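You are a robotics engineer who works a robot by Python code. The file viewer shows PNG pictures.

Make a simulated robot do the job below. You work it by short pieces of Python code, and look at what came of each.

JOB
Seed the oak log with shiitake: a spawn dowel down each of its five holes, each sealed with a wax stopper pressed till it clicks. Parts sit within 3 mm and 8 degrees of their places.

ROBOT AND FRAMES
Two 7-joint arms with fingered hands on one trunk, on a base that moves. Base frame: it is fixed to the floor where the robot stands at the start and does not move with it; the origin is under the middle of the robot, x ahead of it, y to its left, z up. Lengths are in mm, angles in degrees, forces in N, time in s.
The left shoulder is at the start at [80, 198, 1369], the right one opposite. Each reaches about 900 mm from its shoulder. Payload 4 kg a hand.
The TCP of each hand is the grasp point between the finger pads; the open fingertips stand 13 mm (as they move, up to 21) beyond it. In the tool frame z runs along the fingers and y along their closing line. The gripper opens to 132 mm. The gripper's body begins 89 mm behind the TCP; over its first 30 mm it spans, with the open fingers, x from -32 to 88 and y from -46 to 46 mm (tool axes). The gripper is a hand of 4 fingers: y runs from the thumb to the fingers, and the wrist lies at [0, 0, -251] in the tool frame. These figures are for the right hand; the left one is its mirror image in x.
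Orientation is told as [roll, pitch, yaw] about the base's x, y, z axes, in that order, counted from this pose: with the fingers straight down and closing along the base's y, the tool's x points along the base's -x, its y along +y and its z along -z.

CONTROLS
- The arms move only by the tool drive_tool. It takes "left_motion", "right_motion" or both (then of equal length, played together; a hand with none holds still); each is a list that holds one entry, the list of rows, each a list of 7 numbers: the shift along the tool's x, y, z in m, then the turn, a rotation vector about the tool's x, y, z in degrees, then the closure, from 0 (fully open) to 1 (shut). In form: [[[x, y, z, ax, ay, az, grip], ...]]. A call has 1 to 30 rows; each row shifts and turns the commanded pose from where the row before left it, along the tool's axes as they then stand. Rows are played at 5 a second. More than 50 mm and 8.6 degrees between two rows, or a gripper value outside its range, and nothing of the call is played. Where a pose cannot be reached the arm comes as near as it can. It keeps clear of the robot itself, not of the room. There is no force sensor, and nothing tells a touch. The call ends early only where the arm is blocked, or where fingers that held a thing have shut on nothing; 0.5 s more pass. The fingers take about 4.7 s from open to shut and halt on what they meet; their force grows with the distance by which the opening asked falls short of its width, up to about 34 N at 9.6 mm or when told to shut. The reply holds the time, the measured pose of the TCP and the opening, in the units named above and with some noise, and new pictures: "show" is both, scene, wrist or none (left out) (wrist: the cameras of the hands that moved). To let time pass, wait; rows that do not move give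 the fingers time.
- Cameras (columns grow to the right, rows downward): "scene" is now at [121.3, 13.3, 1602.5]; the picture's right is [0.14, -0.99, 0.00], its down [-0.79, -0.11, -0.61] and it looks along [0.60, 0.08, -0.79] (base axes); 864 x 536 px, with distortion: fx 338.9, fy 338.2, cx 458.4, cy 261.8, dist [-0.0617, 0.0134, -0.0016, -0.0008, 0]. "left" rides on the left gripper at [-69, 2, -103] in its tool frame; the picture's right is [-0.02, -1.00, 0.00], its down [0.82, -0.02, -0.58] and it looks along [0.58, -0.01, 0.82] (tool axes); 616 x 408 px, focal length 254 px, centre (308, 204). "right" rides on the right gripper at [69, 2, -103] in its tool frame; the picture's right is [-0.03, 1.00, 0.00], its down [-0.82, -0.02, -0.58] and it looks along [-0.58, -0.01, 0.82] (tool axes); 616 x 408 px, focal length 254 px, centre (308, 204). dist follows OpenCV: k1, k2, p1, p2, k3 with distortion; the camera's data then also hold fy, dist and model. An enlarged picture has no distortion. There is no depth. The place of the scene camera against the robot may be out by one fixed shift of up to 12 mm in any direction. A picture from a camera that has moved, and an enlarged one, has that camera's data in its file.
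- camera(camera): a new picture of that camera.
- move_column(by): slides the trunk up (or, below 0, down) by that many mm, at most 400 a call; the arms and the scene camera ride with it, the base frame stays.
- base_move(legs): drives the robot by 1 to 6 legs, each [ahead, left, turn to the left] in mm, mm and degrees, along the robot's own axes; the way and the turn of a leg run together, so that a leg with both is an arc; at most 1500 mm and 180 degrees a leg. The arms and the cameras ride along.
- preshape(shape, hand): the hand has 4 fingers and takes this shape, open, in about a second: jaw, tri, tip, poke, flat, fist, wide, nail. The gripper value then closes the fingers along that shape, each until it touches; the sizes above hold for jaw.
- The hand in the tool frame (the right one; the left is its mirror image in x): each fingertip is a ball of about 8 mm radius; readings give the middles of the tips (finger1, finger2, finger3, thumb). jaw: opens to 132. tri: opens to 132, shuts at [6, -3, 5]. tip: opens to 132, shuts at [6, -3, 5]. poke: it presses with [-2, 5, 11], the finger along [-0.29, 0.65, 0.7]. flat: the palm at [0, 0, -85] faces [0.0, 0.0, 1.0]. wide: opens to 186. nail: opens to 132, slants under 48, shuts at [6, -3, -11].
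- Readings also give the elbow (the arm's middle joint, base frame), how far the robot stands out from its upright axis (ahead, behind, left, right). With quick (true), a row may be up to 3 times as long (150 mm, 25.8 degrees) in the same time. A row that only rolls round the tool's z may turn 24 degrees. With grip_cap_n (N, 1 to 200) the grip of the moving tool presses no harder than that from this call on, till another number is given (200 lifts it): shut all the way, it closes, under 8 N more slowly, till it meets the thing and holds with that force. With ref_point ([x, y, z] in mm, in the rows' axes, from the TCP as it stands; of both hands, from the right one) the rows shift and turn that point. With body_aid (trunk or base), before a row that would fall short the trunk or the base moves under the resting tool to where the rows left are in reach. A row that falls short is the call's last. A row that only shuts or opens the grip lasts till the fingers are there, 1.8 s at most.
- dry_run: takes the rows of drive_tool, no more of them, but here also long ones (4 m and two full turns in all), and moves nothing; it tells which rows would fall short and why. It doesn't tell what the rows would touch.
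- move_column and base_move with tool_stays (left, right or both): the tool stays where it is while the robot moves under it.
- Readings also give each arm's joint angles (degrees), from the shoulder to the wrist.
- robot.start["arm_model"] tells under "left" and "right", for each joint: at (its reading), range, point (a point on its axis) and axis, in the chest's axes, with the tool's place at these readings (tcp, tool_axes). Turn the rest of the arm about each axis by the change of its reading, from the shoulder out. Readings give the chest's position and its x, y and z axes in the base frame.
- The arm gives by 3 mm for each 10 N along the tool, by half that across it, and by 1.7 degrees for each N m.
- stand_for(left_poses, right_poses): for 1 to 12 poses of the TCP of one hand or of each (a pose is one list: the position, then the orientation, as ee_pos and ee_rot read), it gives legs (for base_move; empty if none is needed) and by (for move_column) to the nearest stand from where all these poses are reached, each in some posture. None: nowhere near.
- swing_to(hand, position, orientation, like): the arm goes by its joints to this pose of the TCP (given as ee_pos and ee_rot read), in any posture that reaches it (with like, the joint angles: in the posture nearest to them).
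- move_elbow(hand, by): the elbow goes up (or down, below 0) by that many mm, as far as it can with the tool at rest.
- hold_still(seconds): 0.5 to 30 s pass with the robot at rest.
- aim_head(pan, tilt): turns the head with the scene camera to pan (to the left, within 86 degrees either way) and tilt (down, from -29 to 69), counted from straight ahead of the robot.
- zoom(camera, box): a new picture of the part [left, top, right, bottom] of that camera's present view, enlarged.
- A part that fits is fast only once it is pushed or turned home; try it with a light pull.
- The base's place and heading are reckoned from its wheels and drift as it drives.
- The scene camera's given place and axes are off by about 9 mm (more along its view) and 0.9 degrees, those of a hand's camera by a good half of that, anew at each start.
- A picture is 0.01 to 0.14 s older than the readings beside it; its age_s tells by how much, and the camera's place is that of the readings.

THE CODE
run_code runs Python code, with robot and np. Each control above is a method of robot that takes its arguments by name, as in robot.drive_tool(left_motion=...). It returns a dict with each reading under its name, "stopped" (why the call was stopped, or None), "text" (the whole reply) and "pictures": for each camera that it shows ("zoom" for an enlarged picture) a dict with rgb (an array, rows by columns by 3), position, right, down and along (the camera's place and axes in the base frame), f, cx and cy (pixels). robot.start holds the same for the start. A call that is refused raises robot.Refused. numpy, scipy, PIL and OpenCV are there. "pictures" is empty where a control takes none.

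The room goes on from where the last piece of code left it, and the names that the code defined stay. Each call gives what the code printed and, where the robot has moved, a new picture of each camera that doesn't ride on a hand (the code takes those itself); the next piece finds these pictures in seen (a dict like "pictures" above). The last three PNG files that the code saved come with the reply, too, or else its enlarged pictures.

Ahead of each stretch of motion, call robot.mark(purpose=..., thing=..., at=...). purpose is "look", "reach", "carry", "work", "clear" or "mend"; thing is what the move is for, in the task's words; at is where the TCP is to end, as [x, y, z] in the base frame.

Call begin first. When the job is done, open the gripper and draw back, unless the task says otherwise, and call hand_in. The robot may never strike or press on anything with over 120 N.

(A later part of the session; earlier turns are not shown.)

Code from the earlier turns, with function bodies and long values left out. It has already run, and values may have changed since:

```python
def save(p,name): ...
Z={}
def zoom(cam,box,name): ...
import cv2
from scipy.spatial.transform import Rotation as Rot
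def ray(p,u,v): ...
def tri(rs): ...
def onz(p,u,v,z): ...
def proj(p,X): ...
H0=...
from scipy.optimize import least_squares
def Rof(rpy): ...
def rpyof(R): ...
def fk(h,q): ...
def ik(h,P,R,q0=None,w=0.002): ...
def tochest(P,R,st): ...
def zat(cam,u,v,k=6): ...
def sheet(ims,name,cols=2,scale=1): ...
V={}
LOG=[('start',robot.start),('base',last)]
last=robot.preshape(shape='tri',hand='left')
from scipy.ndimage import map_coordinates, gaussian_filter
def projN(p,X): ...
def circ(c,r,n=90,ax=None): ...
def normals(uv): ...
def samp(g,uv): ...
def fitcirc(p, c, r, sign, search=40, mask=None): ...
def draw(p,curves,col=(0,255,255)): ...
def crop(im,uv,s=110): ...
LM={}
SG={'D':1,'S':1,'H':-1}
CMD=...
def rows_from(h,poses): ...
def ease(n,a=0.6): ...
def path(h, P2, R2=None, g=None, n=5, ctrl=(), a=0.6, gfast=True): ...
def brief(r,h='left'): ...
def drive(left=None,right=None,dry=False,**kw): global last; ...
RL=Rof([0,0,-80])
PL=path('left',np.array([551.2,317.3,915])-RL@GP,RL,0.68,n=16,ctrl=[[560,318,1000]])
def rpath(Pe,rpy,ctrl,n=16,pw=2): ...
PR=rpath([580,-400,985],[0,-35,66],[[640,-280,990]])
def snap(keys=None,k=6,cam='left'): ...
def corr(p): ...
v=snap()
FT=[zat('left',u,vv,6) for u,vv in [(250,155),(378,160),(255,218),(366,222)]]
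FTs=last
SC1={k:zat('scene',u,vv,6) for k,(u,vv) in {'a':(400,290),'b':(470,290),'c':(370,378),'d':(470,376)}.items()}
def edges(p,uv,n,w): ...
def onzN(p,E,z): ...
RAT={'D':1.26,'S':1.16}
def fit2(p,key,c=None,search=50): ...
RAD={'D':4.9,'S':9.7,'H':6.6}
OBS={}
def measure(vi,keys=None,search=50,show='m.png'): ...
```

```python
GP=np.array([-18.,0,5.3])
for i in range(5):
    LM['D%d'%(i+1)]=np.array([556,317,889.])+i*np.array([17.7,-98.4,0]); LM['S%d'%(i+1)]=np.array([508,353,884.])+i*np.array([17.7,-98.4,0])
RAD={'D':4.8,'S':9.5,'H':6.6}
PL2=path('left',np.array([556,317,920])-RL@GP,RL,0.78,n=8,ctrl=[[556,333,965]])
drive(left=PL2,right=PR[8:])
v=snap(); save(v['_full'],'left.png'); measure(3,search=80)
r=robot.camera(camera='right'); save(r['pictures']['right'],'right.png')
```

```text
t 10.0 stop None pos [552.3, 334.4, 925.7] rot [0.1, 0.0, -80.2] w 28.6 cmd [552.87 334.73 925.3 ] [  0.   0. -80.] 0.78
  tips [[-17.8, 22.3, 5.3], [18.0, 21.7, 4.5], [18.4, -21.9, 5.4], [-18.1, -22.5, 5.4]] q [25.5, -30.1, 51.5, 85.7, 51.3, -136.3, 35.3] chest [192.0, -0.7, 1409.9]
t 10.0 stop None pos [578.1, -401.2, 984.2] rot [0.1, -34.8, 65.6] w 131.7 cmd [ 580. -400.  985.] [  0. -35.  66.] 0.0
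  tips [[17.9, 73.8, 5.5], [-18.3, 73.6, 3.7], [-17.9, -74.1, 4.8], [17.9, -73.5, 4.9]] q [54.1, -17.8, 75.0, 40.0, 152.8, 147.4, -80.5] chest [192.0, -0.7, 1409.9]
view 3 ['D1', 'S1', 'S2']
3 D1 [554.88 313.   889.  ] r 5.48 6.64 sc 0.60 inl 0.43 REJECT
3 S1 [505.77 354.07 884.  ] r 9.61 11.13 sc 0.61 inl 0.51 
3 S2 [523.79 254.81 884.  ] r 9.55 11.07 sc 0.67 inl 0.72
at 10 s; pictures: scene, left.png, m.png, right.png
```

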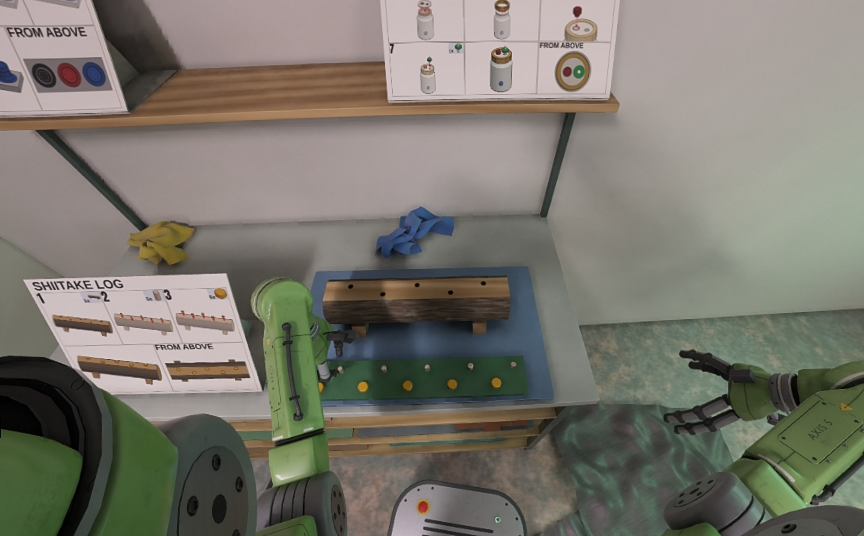

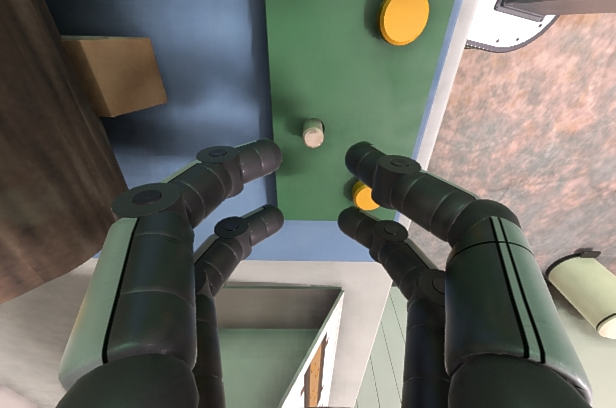

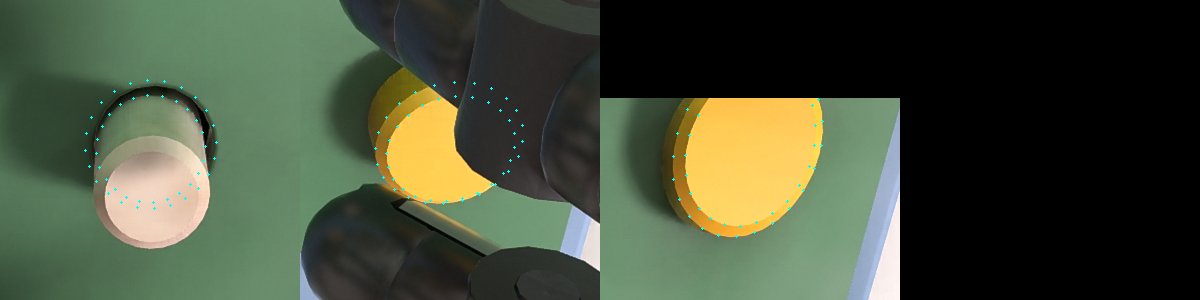

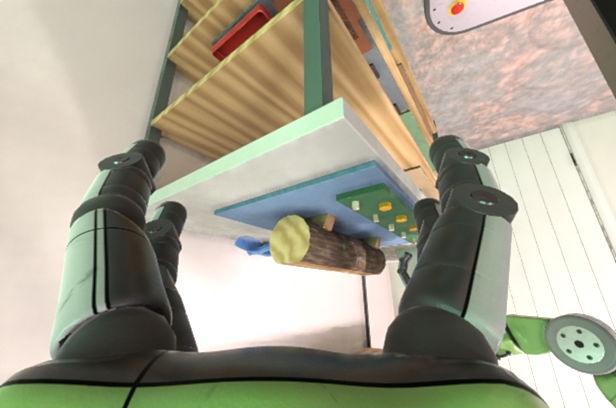

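```python
R12={'D':(4.8,6.0),'S':(9.5,11.0)}
def init2(p,key,c,search):
    r1,r2=R12[key[0]]
    g=gaussian_filter(p['rgb'].astype(np.float32)@np.array([.3,.5,.2],np.float32),1.0)
    gy,gx=np.gradient(g)
    u1=projN(p,circ(c,r1,36)); u2=projN(p,circ(c-np.array([0,0,r2-r1]),r2,36)); uv=np.r_[u1,u2]; n=np.r_[normals(u1),normals(u2)]; uc=projN(p,c)[0]
    sh=np.stack(np.meshgrid(np.arange(-search,search+1,1.5),np.arange(-search,search+1,1.5)),-1).reshape(-1,1,2)
    best=(-1e9,)
    for s in [0.97,1,1.03]:
        q=uc+(uv-uc)*s+sh; a,b=samp(gx,q),samp(gy,q)
        d=np.abs(a*n[:,0]+b*n[:,1])-1.5*np.abs(a*n[:,1]-b*n[:,0]); sc=np.tanh(np.maximum(d,0)/2.5).mean(1); i=sc.argmax()
        if sc[i]>best[0]: best=(sc[i],s,sh[i,0])
    u0=uc+best[2]; return onz(p,u0[0],u0[1],c[2]),r1*best[1],r2*best[1],best[0]
def fit2(p,key,c=None,search=50):
    t=key[0]; c=np.array(LM[key] if c is None else c,float)
    if t=='H': return fitcirc(p,c,RAD[t],-1,search=search)
    c,r1,r2,sc=init2(p,key,c,search); mmpx=np.linalg.norm(c-p['position'])/p['f']
    for w in [3,2.5,2]:
        ch=r2-r1
        u1=projN(p,circ(c,r1,120)); u2=projN(p,circ(c-[0,0,ch],r2,120)); n1=normals(u1); sep=((u2-u1)*n1).sum(1)
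        E1,o1=edges(p,u1,n1,w); E2,o2=edges(p,u2,normals(u2),w)
        W1=onzN(p,E1[o1&((sep>7)|(sep<0))],c[2]); W2=onzN(p,E2[o2&(sep>=0)],c[2]-ch)
        if len(W1)<10 or len(W2)<15: return None
        s=least_squares(lambda x:np.r_[np.hypot(*(W1[:,:2]-x[:2]).T)-x[2],np.hypot(*(W2[:,:2]-x[:2]).T)-x[3]],[c[0],c[1],r1,r2],loss='cauchy',f_scale=0.6*mmpx)
        c[:2]=s.x[:2]; r1,r2=s.x[2:]
    return dict(c=c,r=r1,r2=r2,uv=projN(p,c)[0],score=sc,inl=float(np.sum(np.abs(s.fun)<mmpx)/200))
measure(3,search=60)
def camR(p):
    U,_,Vt=np.linalg.svd(np.c_[p['right'],p['down'],p['along']]); return U@Vt
def vcam(vi): return next(p for k,p in V[vi].items() if k=='_full' or k[0]!='_')
def mount():
    ts=[];Rs=[]
    for vi in V:
        p=vcam(vi); s=V[vi]['_state']; R=Rof(s['left_ee_rot']); Rs.append(R.T@camR(p))
    MR=Rot.from_matrix(Rs).mean().as_matrix()
    for vi in V:
        p=vcam(vi); s=V[vi]['_state']; R=camR(p)@MR.T; ts.append(R.T@(p['position']-s['left_ee_pos']))
    return MR,np.mean(ts,0),np.array(ts)
MR,Mt,ts=mount(); print(MR,Mt,ts)
FT2=[zat('left',u,vv,6) for u,vv in [(264,157),(364,158),(268,220),(352,221)]]; FT2s=last
sheet(FT2,'b.png')
```

```text
3 D1 [553.76 317.87 889.  ] r 4.83 6.05 sc 0.88 inl 1.03 
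3 S1 [505.77 354.07 884.  ] r 9.62 11.13 sc 0.56 inl 0.51 
3 S2 [523.79 254.81 884.  ] r 9.55 11.07 sc 0.63 inl 0.72 
[[-0.03  0.82  0.58]
 [-1.   -0.02 -0.01]
 [ 0.   -0.58  0.82]] [ -70.24    2.27 -102.67] [[ -70.43    1.69 -101.86]
 [ -70.87    2.8  -102.  ]
 [ -69.71    1.88 -103.37]
 [ -69.96    2.72 -103.45]]
at 10 s; pictures: m.png, b.png
```

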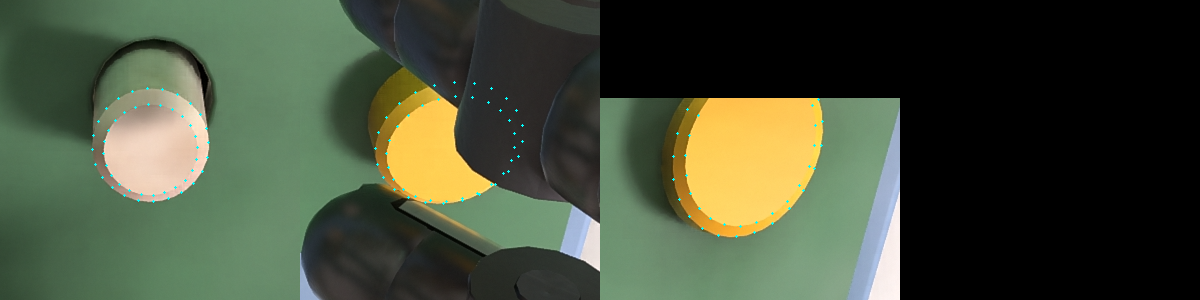

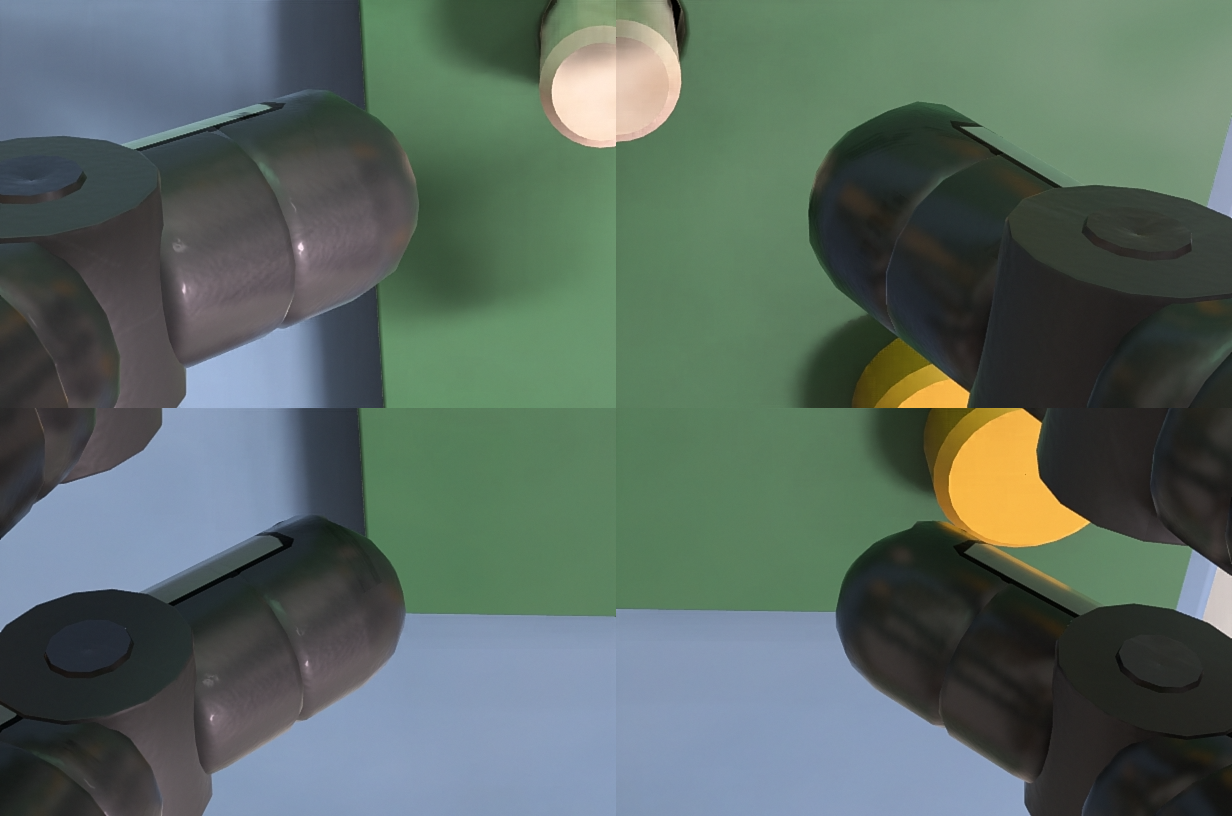

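```python
measure(0,show=None)
TIPS=[]
for pics,st_,uvs in [(FT,FTs,[(305,210),(312,203),(317,212),(300,203)]),(FT2,FT2s,[(309,200),(303,214),(313,201),(313,206)])]:
    for p,i,uv in zip(pics,[0,3,1,2],uvs):
        TIPS.append((np.array(st_['left_fingertips'][i]),(np.array(uv)-[p['cx'],p['cy']])/p['f']))
DEL=np.zeros(6)
def corr(p):
    R=camR(p); R2=R@Rot.from_rotvec(np.radians(DEL[3:])).as_matrix()
    q=dict(p); q.update(position=p['position']+R@DEL[:3],right=R2[:,0],down=R2[:,1],along=R2[:,2]); return q
def toolpose(p):
    R=camR(p)@MR.T; return p['position']-R@Mt,R
def BA(wt=1/0.7,verbose=True):
    global DEL,RH,VOFF
    keys=sorted({k for _,k in OBS}); vs=sorted({v for v,_ in OBS}); cams={v:(vcam(v)['position'],camR(vcam(v))) for v in vs}
    x0=np.r_[DEL,6,11,6.6,np.concatenate([LM[k] for k in keys]),np.zeros(3*len(vs))]; nk=len(keys)
    def f(x,det=False):
        dR=Rot.from_rotvec(np.radians(x[3:6])).as_matrix(); rad=dict(zip('DSH',x[6:9])); L=dict(zip(keys,x[9:9+3*nk].reshape(-1,3))); off=dict(zip(vs,x[9+3*nk:].reshape(-1,3)))
        res=[]
        for (v,k),o in OBS.items():
            P,R=cams[v]; C=P+R@x[:3]+off[v]; q=(R@dR).T@(L[k]-C)
            e=q[:2]-o['xy']*q[2]; er=o['rr']*(C[2]-L[k][2])-rad[k[0]]
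            res+=[*(e/0.12),er/0.03]
            if det and (np.abs(e).max()>0.2 or abs(er)>0.08): print('  res',v,k,e,round(er,2))
        tr=[]
        for T_,xy in TIPS:
            q=(MR@dR).T@(T_-Mt-MR@x[:3]); e=q[:2]-xy*q[2]; res+=list(e*wt); tr.append(e)
        if det: print('tips res',np.array(tr).T)
        for t in 'DSH':
            zs=np.array([L[k][2] for k in keys if k[0]==t])
            if len(zs): res+=list((zs-zs.mean())/0.15)
        res+=list(x[:3]/4)+list(x[3:6]/0.5)+[(x[6]-6)/0.1,(x[7]-11)/0.2,(x[8]-6.6)/1]+list(x[9+3*nk:]/0.25)
        return np.array(res)
    s=least_squares(f,x0,loss='soft_l1',f_scale=2); x=s.x; DEL=x[:6].copy(); RH=x[8]
    sd=np.sqrt(np.diag(np.linalg.inv(s.jac.T@s.jac)))
    for i,k in enumerate(keys): LM[k]=x[9+3*i:12+3*i].copy()
    VOFF=dict(zip(vs,x[9+3*nk:].reshape(-1,3)))
    if verbose:
        f(x,True); print('DEL',DEL,'sd',sd[:6],'rad',x[6:9]); print({k:LM[k] for k in keys}); print('voff',{v:VOFF[v] for v in vs[-6:]})
BA(wt=0.001); BA()
```

```text
0 D1 [556.36 317.09 889.  ] r 4.82 6.03 sc 0.89 inl 0.87 
0 S1 [508.28 352.86 884.  ] r 9.55 11.07 sc 0.97 inl 0.90 
0 D2 [573.96 218.16 889.  ] r 4.81 6.03 sc 0.91 inl 0.89 
0 S2 [526.32 254.17 884.  ] r 9.53 11.05 sc 0.98 inl 0.92 
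0 D3 [592.16 119.92 889.  ] r 4.81 6.02 sc 0.97 inl 0.93 
0 S3 [544.32 155.68 884.  ] r 9.51 11.04 sc 0.92 inl 0.92 
0 S4 [562.29  57.4  884.  ] r 9.50 11.03 sc 0.87 inl 0.83 
0 D4 [609.77  22.03 889.  ] r 4.80 6.01 sc 0.92 inl 0.92 
tips res [[ 0.68 -1.05  1.47 -0.49  0.92 -0.07  1.63 -0.45]
 [ 0.55 -0.03 -0.13 -0.78  0.81 -0.12  0.13 -0.38]]
DEL [-2.12  1.15  1.04  0.04  0.02  0.18] sd [1.16 2.58 3.35 0.26 0.3  0.4 ] rad [ 6.   10.97  6.6 ]
{'D1': array([555.65, 319.18, 890.  ]), 'D2': array([572.77, 220.55, 889.97]), 'D3': array([590.55, 122.49, 889.96]), 'D4': array([607.76,  24.6 , 889.95]), 'S1': array([508.45, 354.8 , 885.67]), 'S2': array([525.88, 256.74, 885.56]), 'S3': array([543.38, 158.73, 885.58]), 'S4': array([560.85,  60.74, 885.55])}
voff {0: array([-0.02,  0.16,  0.04]), 1: array([ 0.13, -0.12, -0.09]), 2: array([-0.25,  0.  ,  0.07]), 3: array([ 0.12, -0.04, -0.02])}
tips res [[ 0.11 -0.75  0.98 -0.23  0.45  0.13  1.22 -0.27]
 [ 0.44 -0.11  0.21 -0.38  0.71 -0.21  0.48  0.01]]
DEL [-1.61  1.17  2.78  0.16 -0.14  0.15] sd [0.56 0.43 0.83 0.14 0.19 0.28] rad [ 5.99 10.96  6.6 ]
{'D1': array([555.44, 319.52, 888.96]), 'D2': array([572.45, 221.17, 888.9 ]), 'D3': array([590.18, 123.62, 888.91]), 'D4': array([607.27,  26.4 , 888.9 ]), 'S1': array([508.4 , 355.09, 884.54]), 'S2': array([525.71, 257.3 , 884.4 ]), 'S3': array([543.19, 159.69, 884.43]), 'S4': array([560.59,  62.3 , 884.4 ])}
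voff {0: array([-0.04,  0.26,  0.01]), 1: array([ 0.11, -0.03, -0.12]), 2: array([-0.2 ,  0.01,  0.06]), 3: array([ 0.12, -0.24,  0.04])}
at 10 s; pictures: none, as the robot has not moved
```

```python
print(tri([ray(corr(V[0]['S1']),208,301),ray(corr(V[2]['S1']),295,349)]))
ims=[]
for vi,k,r_,zs in [(3,'D1',6.7,[873,875]),(1,'D3',6.7,[873,875]),(2,'S1',11,[873,875]),(1,'S3',11,[873,875])]:
    p=corr(V[vi][k]); im=cv2.resize(p['rgb'],None,fx=2,fy=2,interpolation=cv2.INTER_CUBIC)
    for z,col in zip(zs,[(255,0,0),(0,255,255)]):
        im=draw(im,[2*projN(p,circ([*LM[k][:2],z],r_,40))],col)
    ims.append(crop(im,2*projN(p,LM[k]-[0,0,7])[0],220))
sheet(ims,'a.png',2)
```

```text
(array([479.6 , 377.76, 875.02]), [np.float64(0.24499814626913738), np.float64(0.24499814626915134)])
at 10 s; pictures: a.png
```

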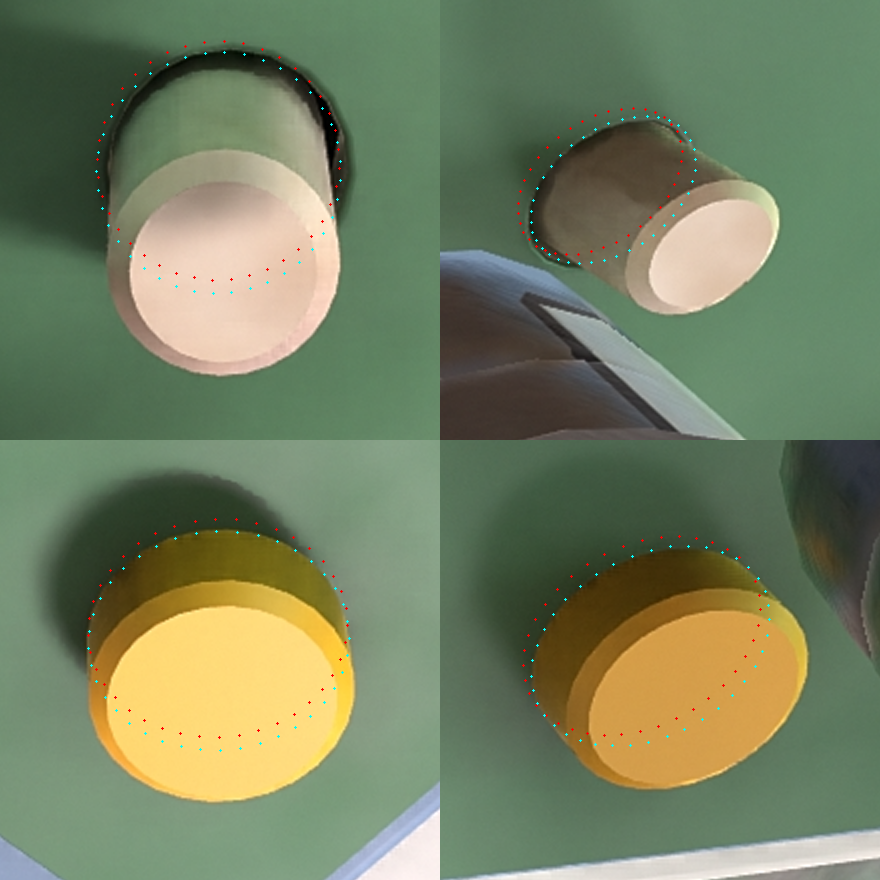

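```python
def bias():
    v=V[len(V)-1]; P,R=toolpose(v['_full']); 
    return (P+R@GP)-(v['_cmd'][0]+v['_cmd'][1]@GP)
def gpnow():
    P,R=toolpose(V[len(V)-1]['_full']); return P+R@GP
def tcp_for(g,b=None): return np.array(g,float)-RL@GP-(bias() if b is None else b)
print(bias(),rpyof(toolpose(v['_full'])[1]))
tg=np.r_[LM['D1'][:2],884.9]
robot.mark(purpose='reach',thing='spawn dowel 1',at=[float(x) for x in tg-RL@GP])
e=tcp_for(tg)
drive(left=path('left',e,g=0.83,n=5,ctrl=[e+[0,0,15]],a=0.8))
v=snap(['D1','S1']); measure(len(V)-1,search=30); print(gpnow(),tg,bias())
save(zat('left',314,158,3),'a.png')
```

```text
[-0.22  0.03  1.17] [  0.15   0.05 -80.15]
t 11.3 stop None pos [552.6, 337.6, 888.0] rot [-0.1, 0.1, -80.1] w 22.5 cmd [552.53 337.22 889.03] [  0.   0. -80.] 0.83
  tips [[-18.4, 19.2, 4.3], [18.0, 19.3, 4.9], [17.9, -19.0, 5.2], [-17.5, -19.3, 5.1]] q [25.8, -27.1, 44.9, 84.2, 45.4, -127.6, 29.2] chest [192.1, -0.5, 1409.9]
view 4 ['D1', 'S1']
4 D1 [555.92 319.9  888.96] r 4.79 6.00 sc 0.87 inl 1.00 
4 S1 [508.94 355.64 884.54] r 9.66 11.16 sc 0.38 inl 0.43 REJECT
[556.85 319.76 884.48] [555.44 319.52 884.9 ] [1.2  0.27 0.75]
at 11 s; pictures: scene, m.png, a.png
```

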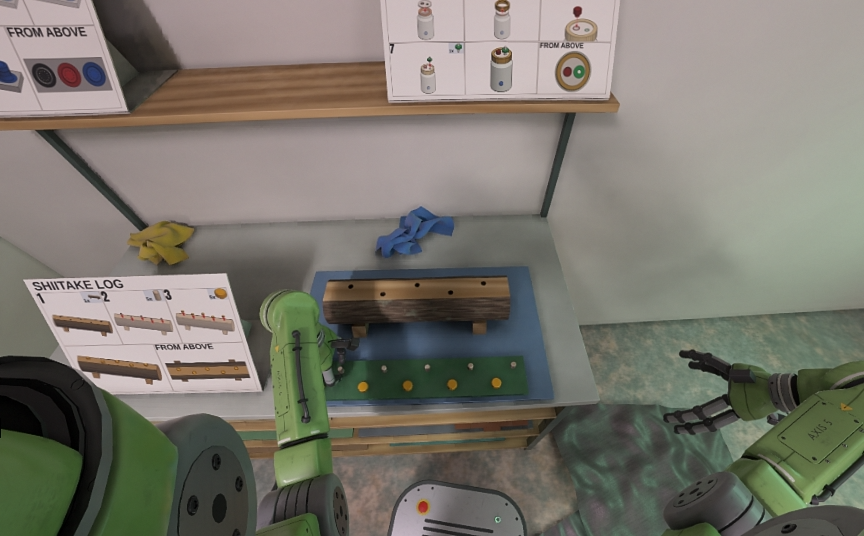

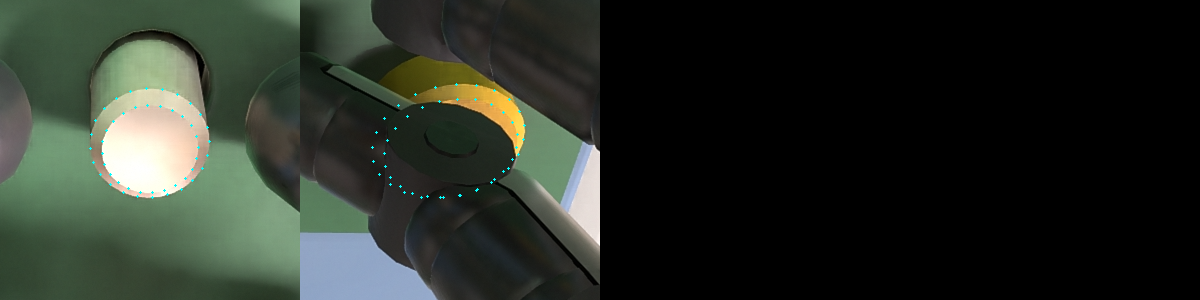

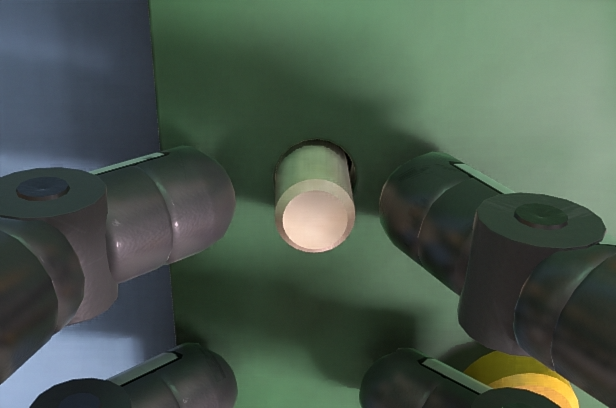

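```python
def hold(g,n=1): return [(CMD['left'][0],CMD['left'][1],g)]*n
e=CMD['left'][0]+[-1.2,-0.1,0]
drive(left=[(e,RL,0.83),(e,RL,1.0),(e,RL,1.0)],grip_cap_n=15)
def look(k=3,u=314,v_=158): return zat('left',u,v_,k)
def inhand(key,zt=None,name='a.png'):
    # part's top in the tool frame from its apparent size and place
    p0=zat('left',314,160,6 if key[0]=='D' else 4.5); p=corr(p0); P,R=toolpose(p0)
    c=P+R@(GP+[0,0,-(4.2 if key[0]=='D' else 1.2) if zt is None else zt])
    f=fit2(p,key,c=c,search=45)
    if f is None: print('no fit'); save(p0,name); return None
    s=R12[key[0]][1]/f['r2']*(1 if key[0]=='D' else 0.997); c2=p['position']+(f['c']-p['position'])*s
    print('in hand: top (assumed z)',R.T@(f['c']-P),'(by size)',R.T@(c2-P),'world',c2,'inl %.2f r %.2f %.2f'%(f['inl'],f['r'],f['r2']))
    return dict(t=R.T@(c2-P),ta=R.T@(f['c']-P),w=c2,p=p,f=f)
ih=inhand('D1'); sheet([look(),ih['p']],'a.png')
```

```text
t 13.6 stop None pos [551.3, 336.2, 888.9] rot [0.0, 0.1, -80.1] w 6.0 cmd [551.33 337.12 889.03] [  0.   0. -80.] 1.0
  tips [[-17.8, 11.7, 4.0], [18.0, 5.0, 4.2], [17.9, -4.9, 3.5], [-17.7, -10.3, 4.1]] q [25.8, -27.5, 44.9, 84.5, 45.4, -127.6, 29.1] chest [192.0, -0.6, 1409.9]
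in hand: top (assumed z) [-15.51   1.25   1.1 ] (by size) [-14.     1.17   4.05] world [555.66 323.66 883.75] inl 0.46 r 4.87 5.83
at 14 s; pictures: scene, a.png
```

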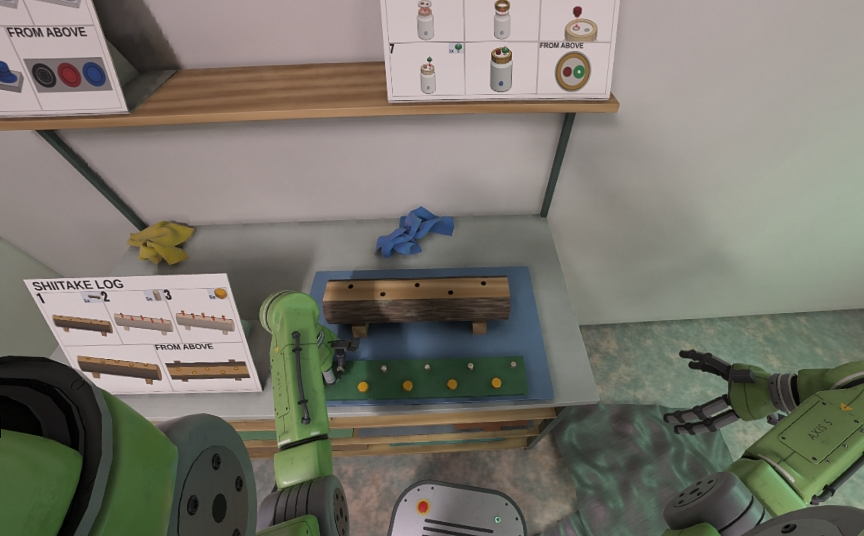

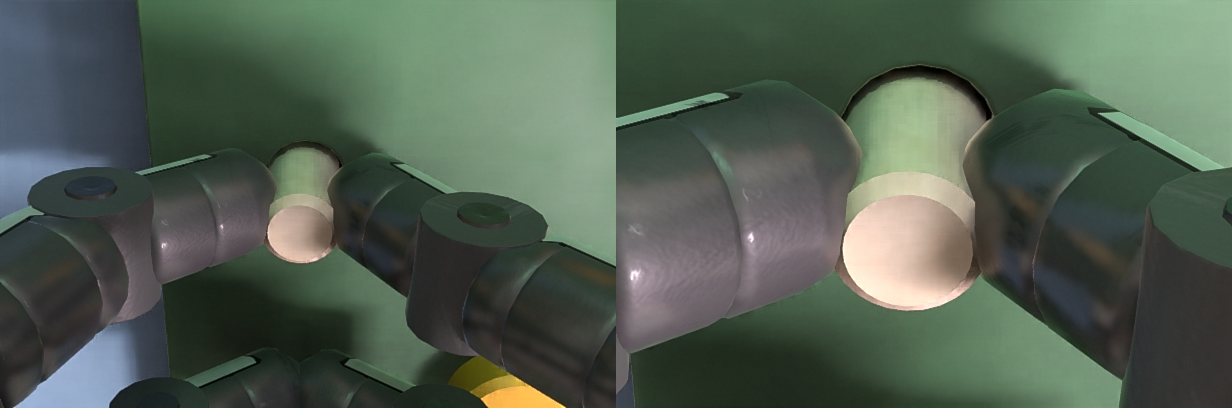

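```python
def toolcam(p0):
    p=corr(p0); P,R=toolpose(p0); q=dict(p); F=np.diag([-1.,1,-1])  # tool frame flipped so that z is up
    q.update(position=F@R.T@(p['position']-P),right=F@R.T@p['right'],down=F@R.T@p['down'],along=F@R.T@p['along']); return q
FL=np.diag([-1.,1,-1])
def inhand(key,p0=None):
    t=key[0]
    if p0 is None: p0=zat('left',312,152,6 if t=='D' else 4.5)
    p=toolcam(p0); P,R=toolpose(p0); r1,r2=R12[t]
    c=FL@(GP+[0,0,-5 if t=='D' else -2])
    g=gaussian_filter(p['rgb'].astype(np.float32)@np.array([.3,.5,.2],np.float32),1.0); gy,gx=np.gradient(g)
    uv=projN(p,circ(c,r1,48)); n=normals(uv); uc=projN(p,c)[0]
    u2=projN(p,circ(c-[0,0,r2-r1],r2,48)); n2=normals(u2); sel=np.abs(n2[:,1])>0.7; uv=np.r_[uv,u2[sel]]; n=np.r_[n,n2[sel]]
    sh=np.stack(np.meshgrid(np.arange(-45,46,1.5),np.arange(-60,61,1.5)),-1).reshape(-1,1,2); best=(-1,)
    for s in [0.97,0.985,1,1.015,1.03]:
        q=uc+(uv-uc)*s+sh; a,b=samp(gx,q),samp(gy,q)
        d=np.abs(a*n[:,0]+b*n[:,1])-1.5*np.abs(a*n[:,1]-b*n[:,0]); sc=np.tanh(np.maximum(d,0)/2.5).mean(1); i=sc.argmax()
        if sc[i]>best[0]: best=(sc[i],s,sh[i,0])
    u0=uc+best[2]; c=onz(p,*u0,c[2]); c=p['position']+(c-p['position'])/best[1]
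    x=np.r_[c,0,0]
    def model(x):
        ax=np.array([x[3],x[4],1.]); ax/=np.linalg.norm(ax)
        return projN(p,circ(x[:3],r1,120,ax)),projN(p,circ(x[:3]-ax*(r2-r1),r2,120,ax))
    for w in [5,3.5,2.5]:
        u1,u2=model(x); n1,n2=normals(u1),normals(u2); sep=((u2-u1)*n1).sum(1)
        E1,o1=edges(p,u1,n1,w); E2,o2=edges(p,u2,n2,w); o1&=(sep>7); o2&=np.abs(n2[:,1])>0.65
        def f(x):
            a,b=model(x); return np.r_[((a-E1)*n1).sum(1)[o1],((b-E2)*n2).sum(1)[o2]]
        s=least_squares(f,x,loss='cauchy',f_scale=0.6); x=s.x
    ax=np.array([x[3],x[4],1.]); ax/=np.linalg.norm(ax); top=FL@x[:3]; axt=FL@ax
    print('in hand: top',top,'lean of top toward tool x,y (deg)',np.degrees(axt[:2]),'world',P+R@top,'inl',int(np.sum(np.abs(s.fun)<1)))
    a,b=model(x)
    return dict(top=top,ax=axt,w=P+R@top,axw=R@axt,p=p0,im=draw(p0,[a[::6],b[::6]]))
ih=inhand('D1',ih['p']); i0=ih['im']
robot.mark(purpose='carry',thing='spawn dowel 1',at=[float(x) for x in H0[0]+[0,0,15]-RL@GP])
drive(left=path('left',CMD['left'][0]+[0,0,7],n=2))
ih=inhand('D1'); sheet([i0,ih['im']],'a.png')
```

```text
in hand: top [-15.93   1.32  -0.13] lean of top toward tool x,y (deg) [4.99 2.13] world [557.51 324.39 886.19] inl 157
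t 14.5 stop None pos [550.7, 336.4, 895.1] rot [0.0, 0.1, -80.1] w 4.8 cmd [551.33 337.12 896.03] [  0.   0. -80.] 1.0
  tips [[-18.1, 11.8, 5.2], [18.0, 5.0, 4.2], [17.9, -4.9, 3.5], [-18.7, -10.5, 4.7]] q [25.9, -28.0, 46.3, 84.7, 46.5, -129.2, 30.0] chest [191.8, -0.5, 1409.9]
in hand: top [-15.94   1.52   0.1 ] lean of top toward tool x,y (deg) [4.39 1.36] world [555.66 322.15 895.08] inl 155
at 14 s; pictures: scene, a.png
```

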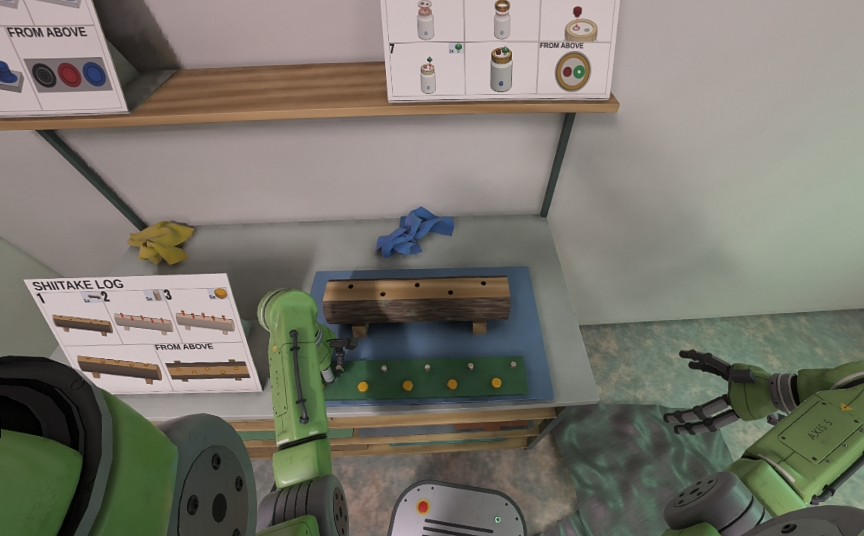

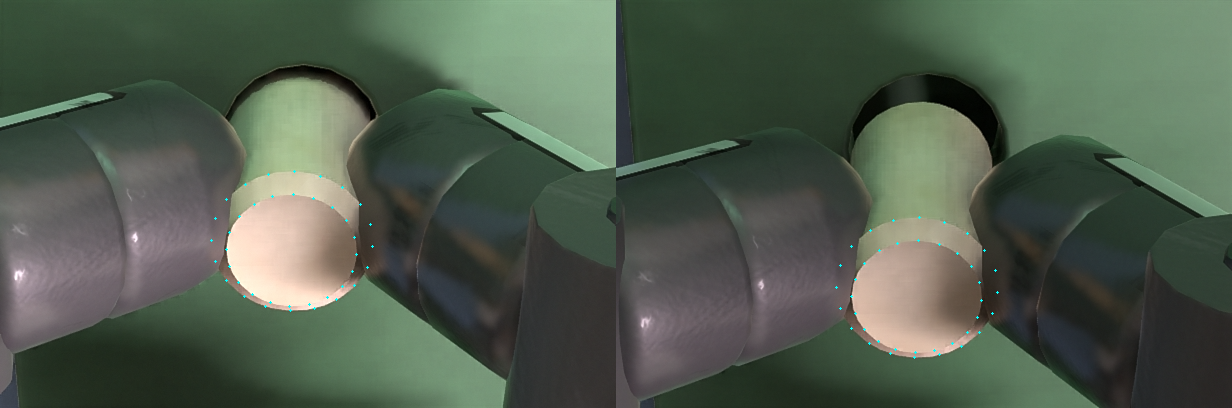

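```python
for vi in V:
    P,R=toolpose(vcam(vi)); s=V[vi]['_state']; print(vi,P,rpyof(R),s['left_ee_pos'],s['left_ee_rot'])
for i in range(3):
    p=robot.camera(camera='left')['pictures']['left']; P,R=toolpose(p); print(P,rpyof(R),p['position'],p['age_s'])
def fkpose(s,h='left'):
    p,R,_=fk(h,s[h+'_joint angles']); A=np.array(s['chest axes']).T
    return A@p+s['chest position'],A@R
for _,s in LOG:
    P,R=fkpose(s); print(s['t'],P,rpyof(R),s['left_ee_pos'],s['left_ee_rot'],s['chest position'],s['robot x, y, heading'])
def projfull(p,X):
    if 'dist' in p:
        q=np.array(X,float)-p['position']; q=np.array([q@p['right'],q@p['down'],q@p['along']])
        return cv2.projectPoints(q[None],np.zeros(3),np.zeros(3),np.array([[p['f'],0,p['cx']],[0,p['fy'],p['cy']],[0,0,1]]),np.array(p['dist']))[0][0,0]
    return projN(p,np.array(X,float))[0]
def side(X,name='side.png'):
    out=[];ps=[]
    for c in ['scene','right']:
        p=robot.camera(camera=c)['pictures'][c]; u=projfull(p,X); z=zat(c,u[0],u[1],9); ps.append(z)
        out.append(z['rgb'] if c=='scene' else cv2.resize(z['rgb'][::-1,::-1],None,fx=1.3,fy=1.3,interpolation=cv2.INTER_CUBIC))
    sheet([o[:,100:-100] for o in out],name); return ps
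side(ih['w']);
```

```text
0 [ 617.59  315.22 1031.09] [-0.01  0.05  0.41] [617.4, 315.8, 1031.9] [0.0, 0.0, 0.4]
1 [ 615.72  315.43 1032.23] [ 0.02 -0.08  0.36] [615.1, 314.9, 1032.9] [0.0, -0.1, 0.4]
2 [571.64 319.14 989.1 ] [ -0.27  -0.11 -39.82] [572.3, 319.1, 988.4] [-0.2, 0.0, -39.8]
3 [552.69 334.75 926.49] [  0.15   0.05 -80.15] [552.3, 334.4, 925.7] [0.1, 0.0, -80.2]
4 [553.76 337.48 889.8 ] [ -0.05   0.05 -80.08] [552.6, 337.6, 888.0] [-0.1, 0.1, -80.1]
[551.39 337.58 895.19] [  0.01   0.05 -80.02] [565.8 268.7 997.8] 0.027
[551.39 337.58 895.19] [  0.01   0.05 -80.02] [565.8 268.7 997.8] 0.027
[551.39 337.58 895.19] [  0.01   0.05 -80.02] [565.8 268.7 997.8] 0.027
0.0 [426.75 312.36 986.99] [ 0.04 -0.05 -0.02] [428.1, 312.8, 987.7] [0.0, 0.1, -0.1] [2.4, 0.9, 1368.2] [4.2, 1.7, -0.3]
3.6 [ 615.56  313.67 1032.57] [ 0.05 -0.    0.38] [617.4, 315.8, 1031.9] [0.0, 0.0, 0.4] [194.0, -0.8, 1411.6] [190.9, 1.7, 0.5]
4.5 [ 613.4   315.51 1033.42] [ 0.06 -0.1   0.38] [615.1, 314.9, 1032.9] [0.0, -0.1, 0.4] [191.4, 0.4, 1411.7] [190.7, 1.7, 0.5]
7.2 [571.33 317.32 990.53] [ -0.09   0.01 -39.86] [572.3, 319.1, 988.4] [-0.2, 0.0, -39.8] [193.4, -1.1, 1413.4] [190.7, 1.7, 0.5]
10.0 [550.62 334.06 925.89] [  0.15   0.08 -80.08] [552.3, 334.4, 925.7] [0.1, 0.0, -80.2] [192.0, -0.7, 1409.9] [190.7, 1.7, 0.5]
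11.3 [551.46 336.87 888.86] [  0.03   0.13 -80.05] [552.6, 337.6, 888.0] [-0.1, 0.1, -80.1] [192.1, -0.5, 1409.9] [190.7, 1.7, 0.5]
13.6 [549.19 335.68 888.3 ] [ -0.06   0.1  -80.15] [551.3, 336.2, 888.9] [0.0, 0.1, -80.1] [192.0, -0.6, 1409.9] [190.7, 1.7, 0.5]
14.5 [549.89 336.42 896.24] [  0.1    0.06 -80.19] [550.7, 336.4, 895.1] [0.0, 0.1, -80.1] [191.8, -0.5, 1409.9] [190.7, 1.7, 0.5]
at 14 s; pictures: side.png
```

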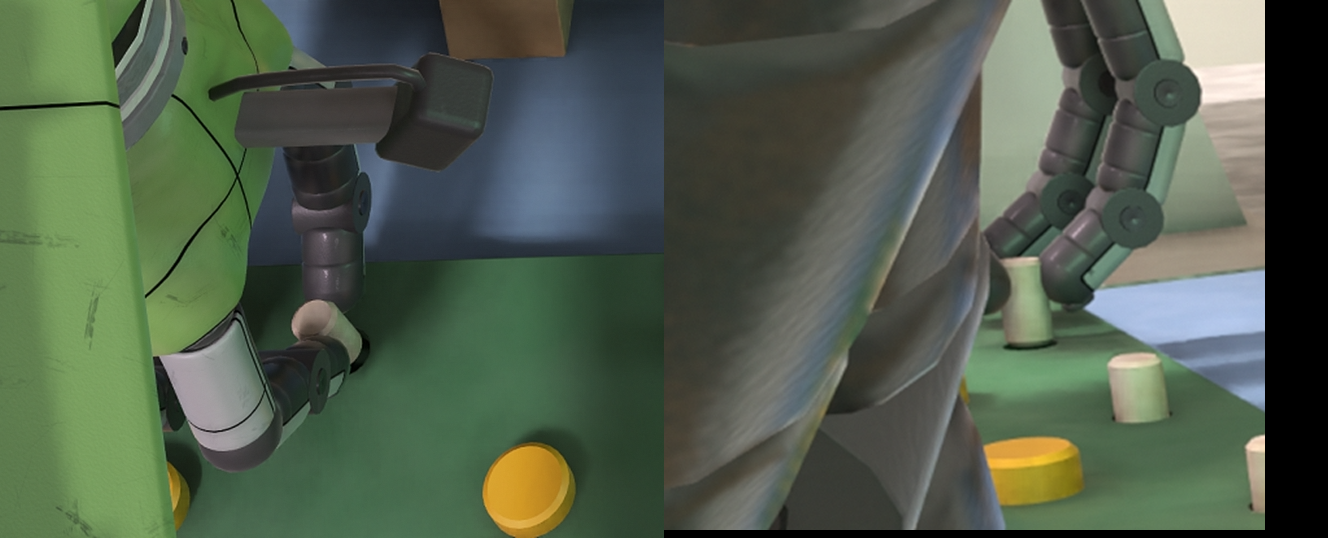

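```python
SC2={k:zat('scene',u,vv,6) for k,(u,vv) in {'a':(385,290),'b':(470,290),'c':(400,378),'d':(470,376)}.items()}
def corrD(p,d):
    R=camR(p); R2=R@Rot.from_rotvec(np.radians(d[3:])).as_matrix()
    q=dict(p); q.update(position=p['position']+R@d[:3],right=R2[:,0],down=R2[:,1],along=R2[:,2]); return q
so=[(Z['s1'],'D1',157,199),(Z['s1'],'D2',536,188),(Z['s2'],'D3',243,178),(Z['s2'],'D4',617,167),(Z['s1'],'S2',359,332),(Z['s1'],'S3',744,319),(Z['s2'],'S4',459,309),
(SC1['d'],'D3',184,210),(SC1['d'],'D4',435,203),(SC1['d'],'D5',684,194),(SC1['d'],'S3',68,319),(SC1['d'],'S4',327,311),(SC1['d'],'S5',584,303),
(Z['h1'],'H1',259,211),(Z['h1'],'H2',515,261),(Z['h1'],'H3',780,199),(Z['h2'],'H4',350,247),(Z['h2'],'H5',604,185),
(SC1['a'],'H2',336,295),(SC1['a'],'H3',539,240),(SC1['a'],'H4',736,284)]
free=['D5','S5','H1','H2','H3','H4','H5']
def f(x):
    L=dict(LM); 
    for i,k in enumerate(free): L[k]=np.r_[x[7+2*i:9+2*i],x[6] if k[0]=='H' else LM[k[0]+'3'][2]]
    f.L=L; res=[]
    for p,k,u,v_ in so:
        X=L[k]
        if p['position'][0]<200: X=Rot.from_euler('z',x[-1],degrees=True).apply(X)+[x[-3],x[-2],0]
        res+=list(projN(corrD(p,x[:6]),X)[0]-[u,v_])
    return np.r_[res,x[:3]/8,x[3:6]/0.8,x[-3:-1]/2,x[-1]/0.3]
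s=least_squares(f,np.r_[np.zeros(6),970,np.concatenate([LM[k][:2] for k in free]),0,0,0]); f(s.x)
print(s.x[:7],s.x[-3:],np.abs(s.fun).max(),{k:f.L[k] for k in free}); SDEL=s.x[:6]
for k in free: LM[k]=f.L[k]
```

```text
[ -1.56   2.13   4.33   0.98   0.25  -0.   972.49] [-1.65 -0.68 -0.03] 1.2244410593387263 {'D5': array([625.04, -70.97, 888.91]), 'S5': array([577.99, -35.19, 884.43]), 'H1': array([725.23, 331.61, 972.49]), 'H2': array([715.29, 249.05, 972.49]), 'H3': array([752.75, 175.11, 972.49]), 'H4': array([743.25,  93.05, 972.49]), 'H5': array([780.57,  19.51, 972.49])}
at 14 s; pictures: 110_zoom.png, 111_zoom.png, 112_zoom.png
```

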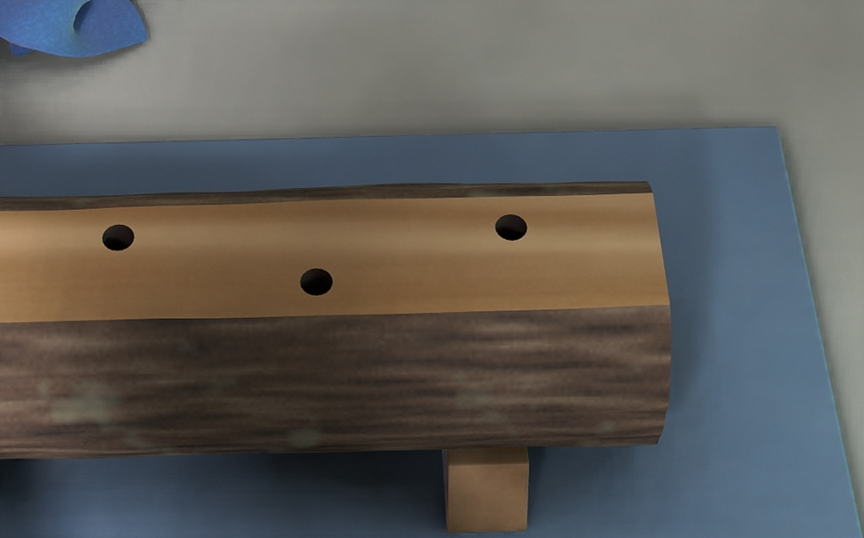

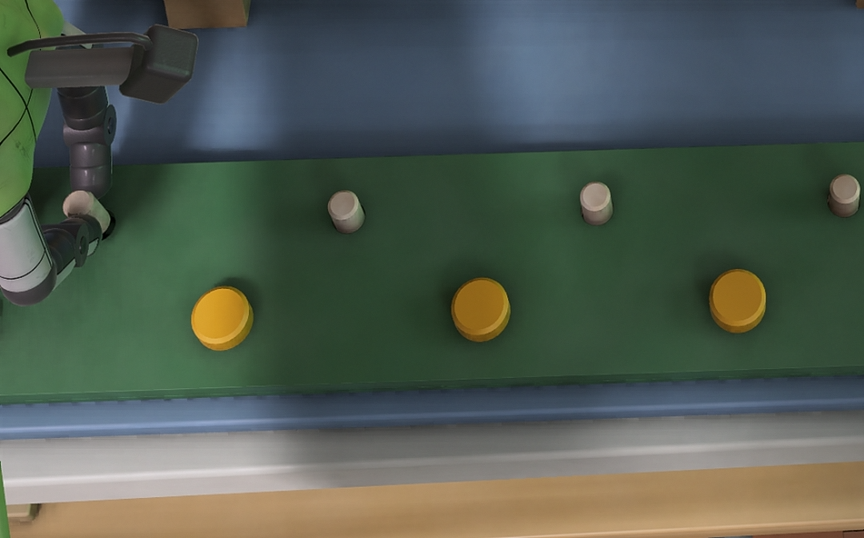

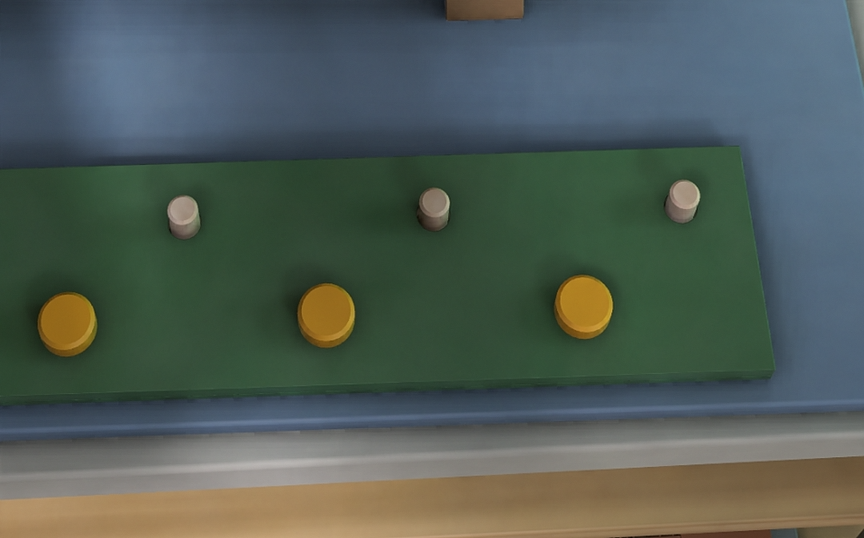

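```python
P=CMD['left'][0]; e=LM['H1']+[0,0,45]-RL@GP
robot.mark(purpose='carry',thing='spawn dowel 1',at=[float(x) for x in LM['H1']+[0,0,10]-RL@GP])
pp=path('left',e,n=11,ctrl=[np.r_[P[:2],1030],np.r_[(P[:2]+e[:2])/2,1040]],a=0.85)
r=drive(left=pp,dry=True)
if 'every row' in r['text']:
    drive(left=pp)
    v=snap(['H1','H2','H3','D1','S1','S2','D2']); measure(len(V)-1,['H1','H2','D2','S2'],search=60); ih=inhand('D1'); sheet([v['_full'],ih['im']],'a.png'); sd=side(ih['w']-[0,0,15])
```

```text
every row is in reach
left fingertips at the last pose, as now bent (base frame): [[737.0, 333.0, 1018.0], [724.0, 368.0, 1019.0], [714.0, 366.0, 1019.0], [715.0, 329.0, 1018.0]]
t 17.0 stop None pos [723.9, 348.7, 1022.8] rot [-0.3, 0.1, -80.1] w 4.9 cmd [ 722.1   349.34 1022.79] [  0.   0. -80.] 1.0
  tips [[-18.1, 11.8, 5.2], [18.0, 5.0, 4.2], [17.9, -4.9, 3.5], [-18.7, -10.5, 4.7]] q [18.0, 2.9, 63.0, 43.2, 54.5, -140.8, 46.1] chest [194.7, -0.5, 1411.8]
view 5 ['H1', 'D1', 'S1', 'S2']
5 H1 [726.96 331.59 972.49] r 6.41 0.00 sc 0.81 inl 0.80 
5 S2 [526.77 258.06 884.4 ] r 9.41 10.90 sc 0.98 inl 0.98 
in hand: top [-15.91   1.47   0.17] lean of top toward tool x,y (deg) [4.61 0.82] world [ 726.63  332.39 1022.47] inl 147
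at 17 s; pictures: scene, m.png, a.png, side.png
```

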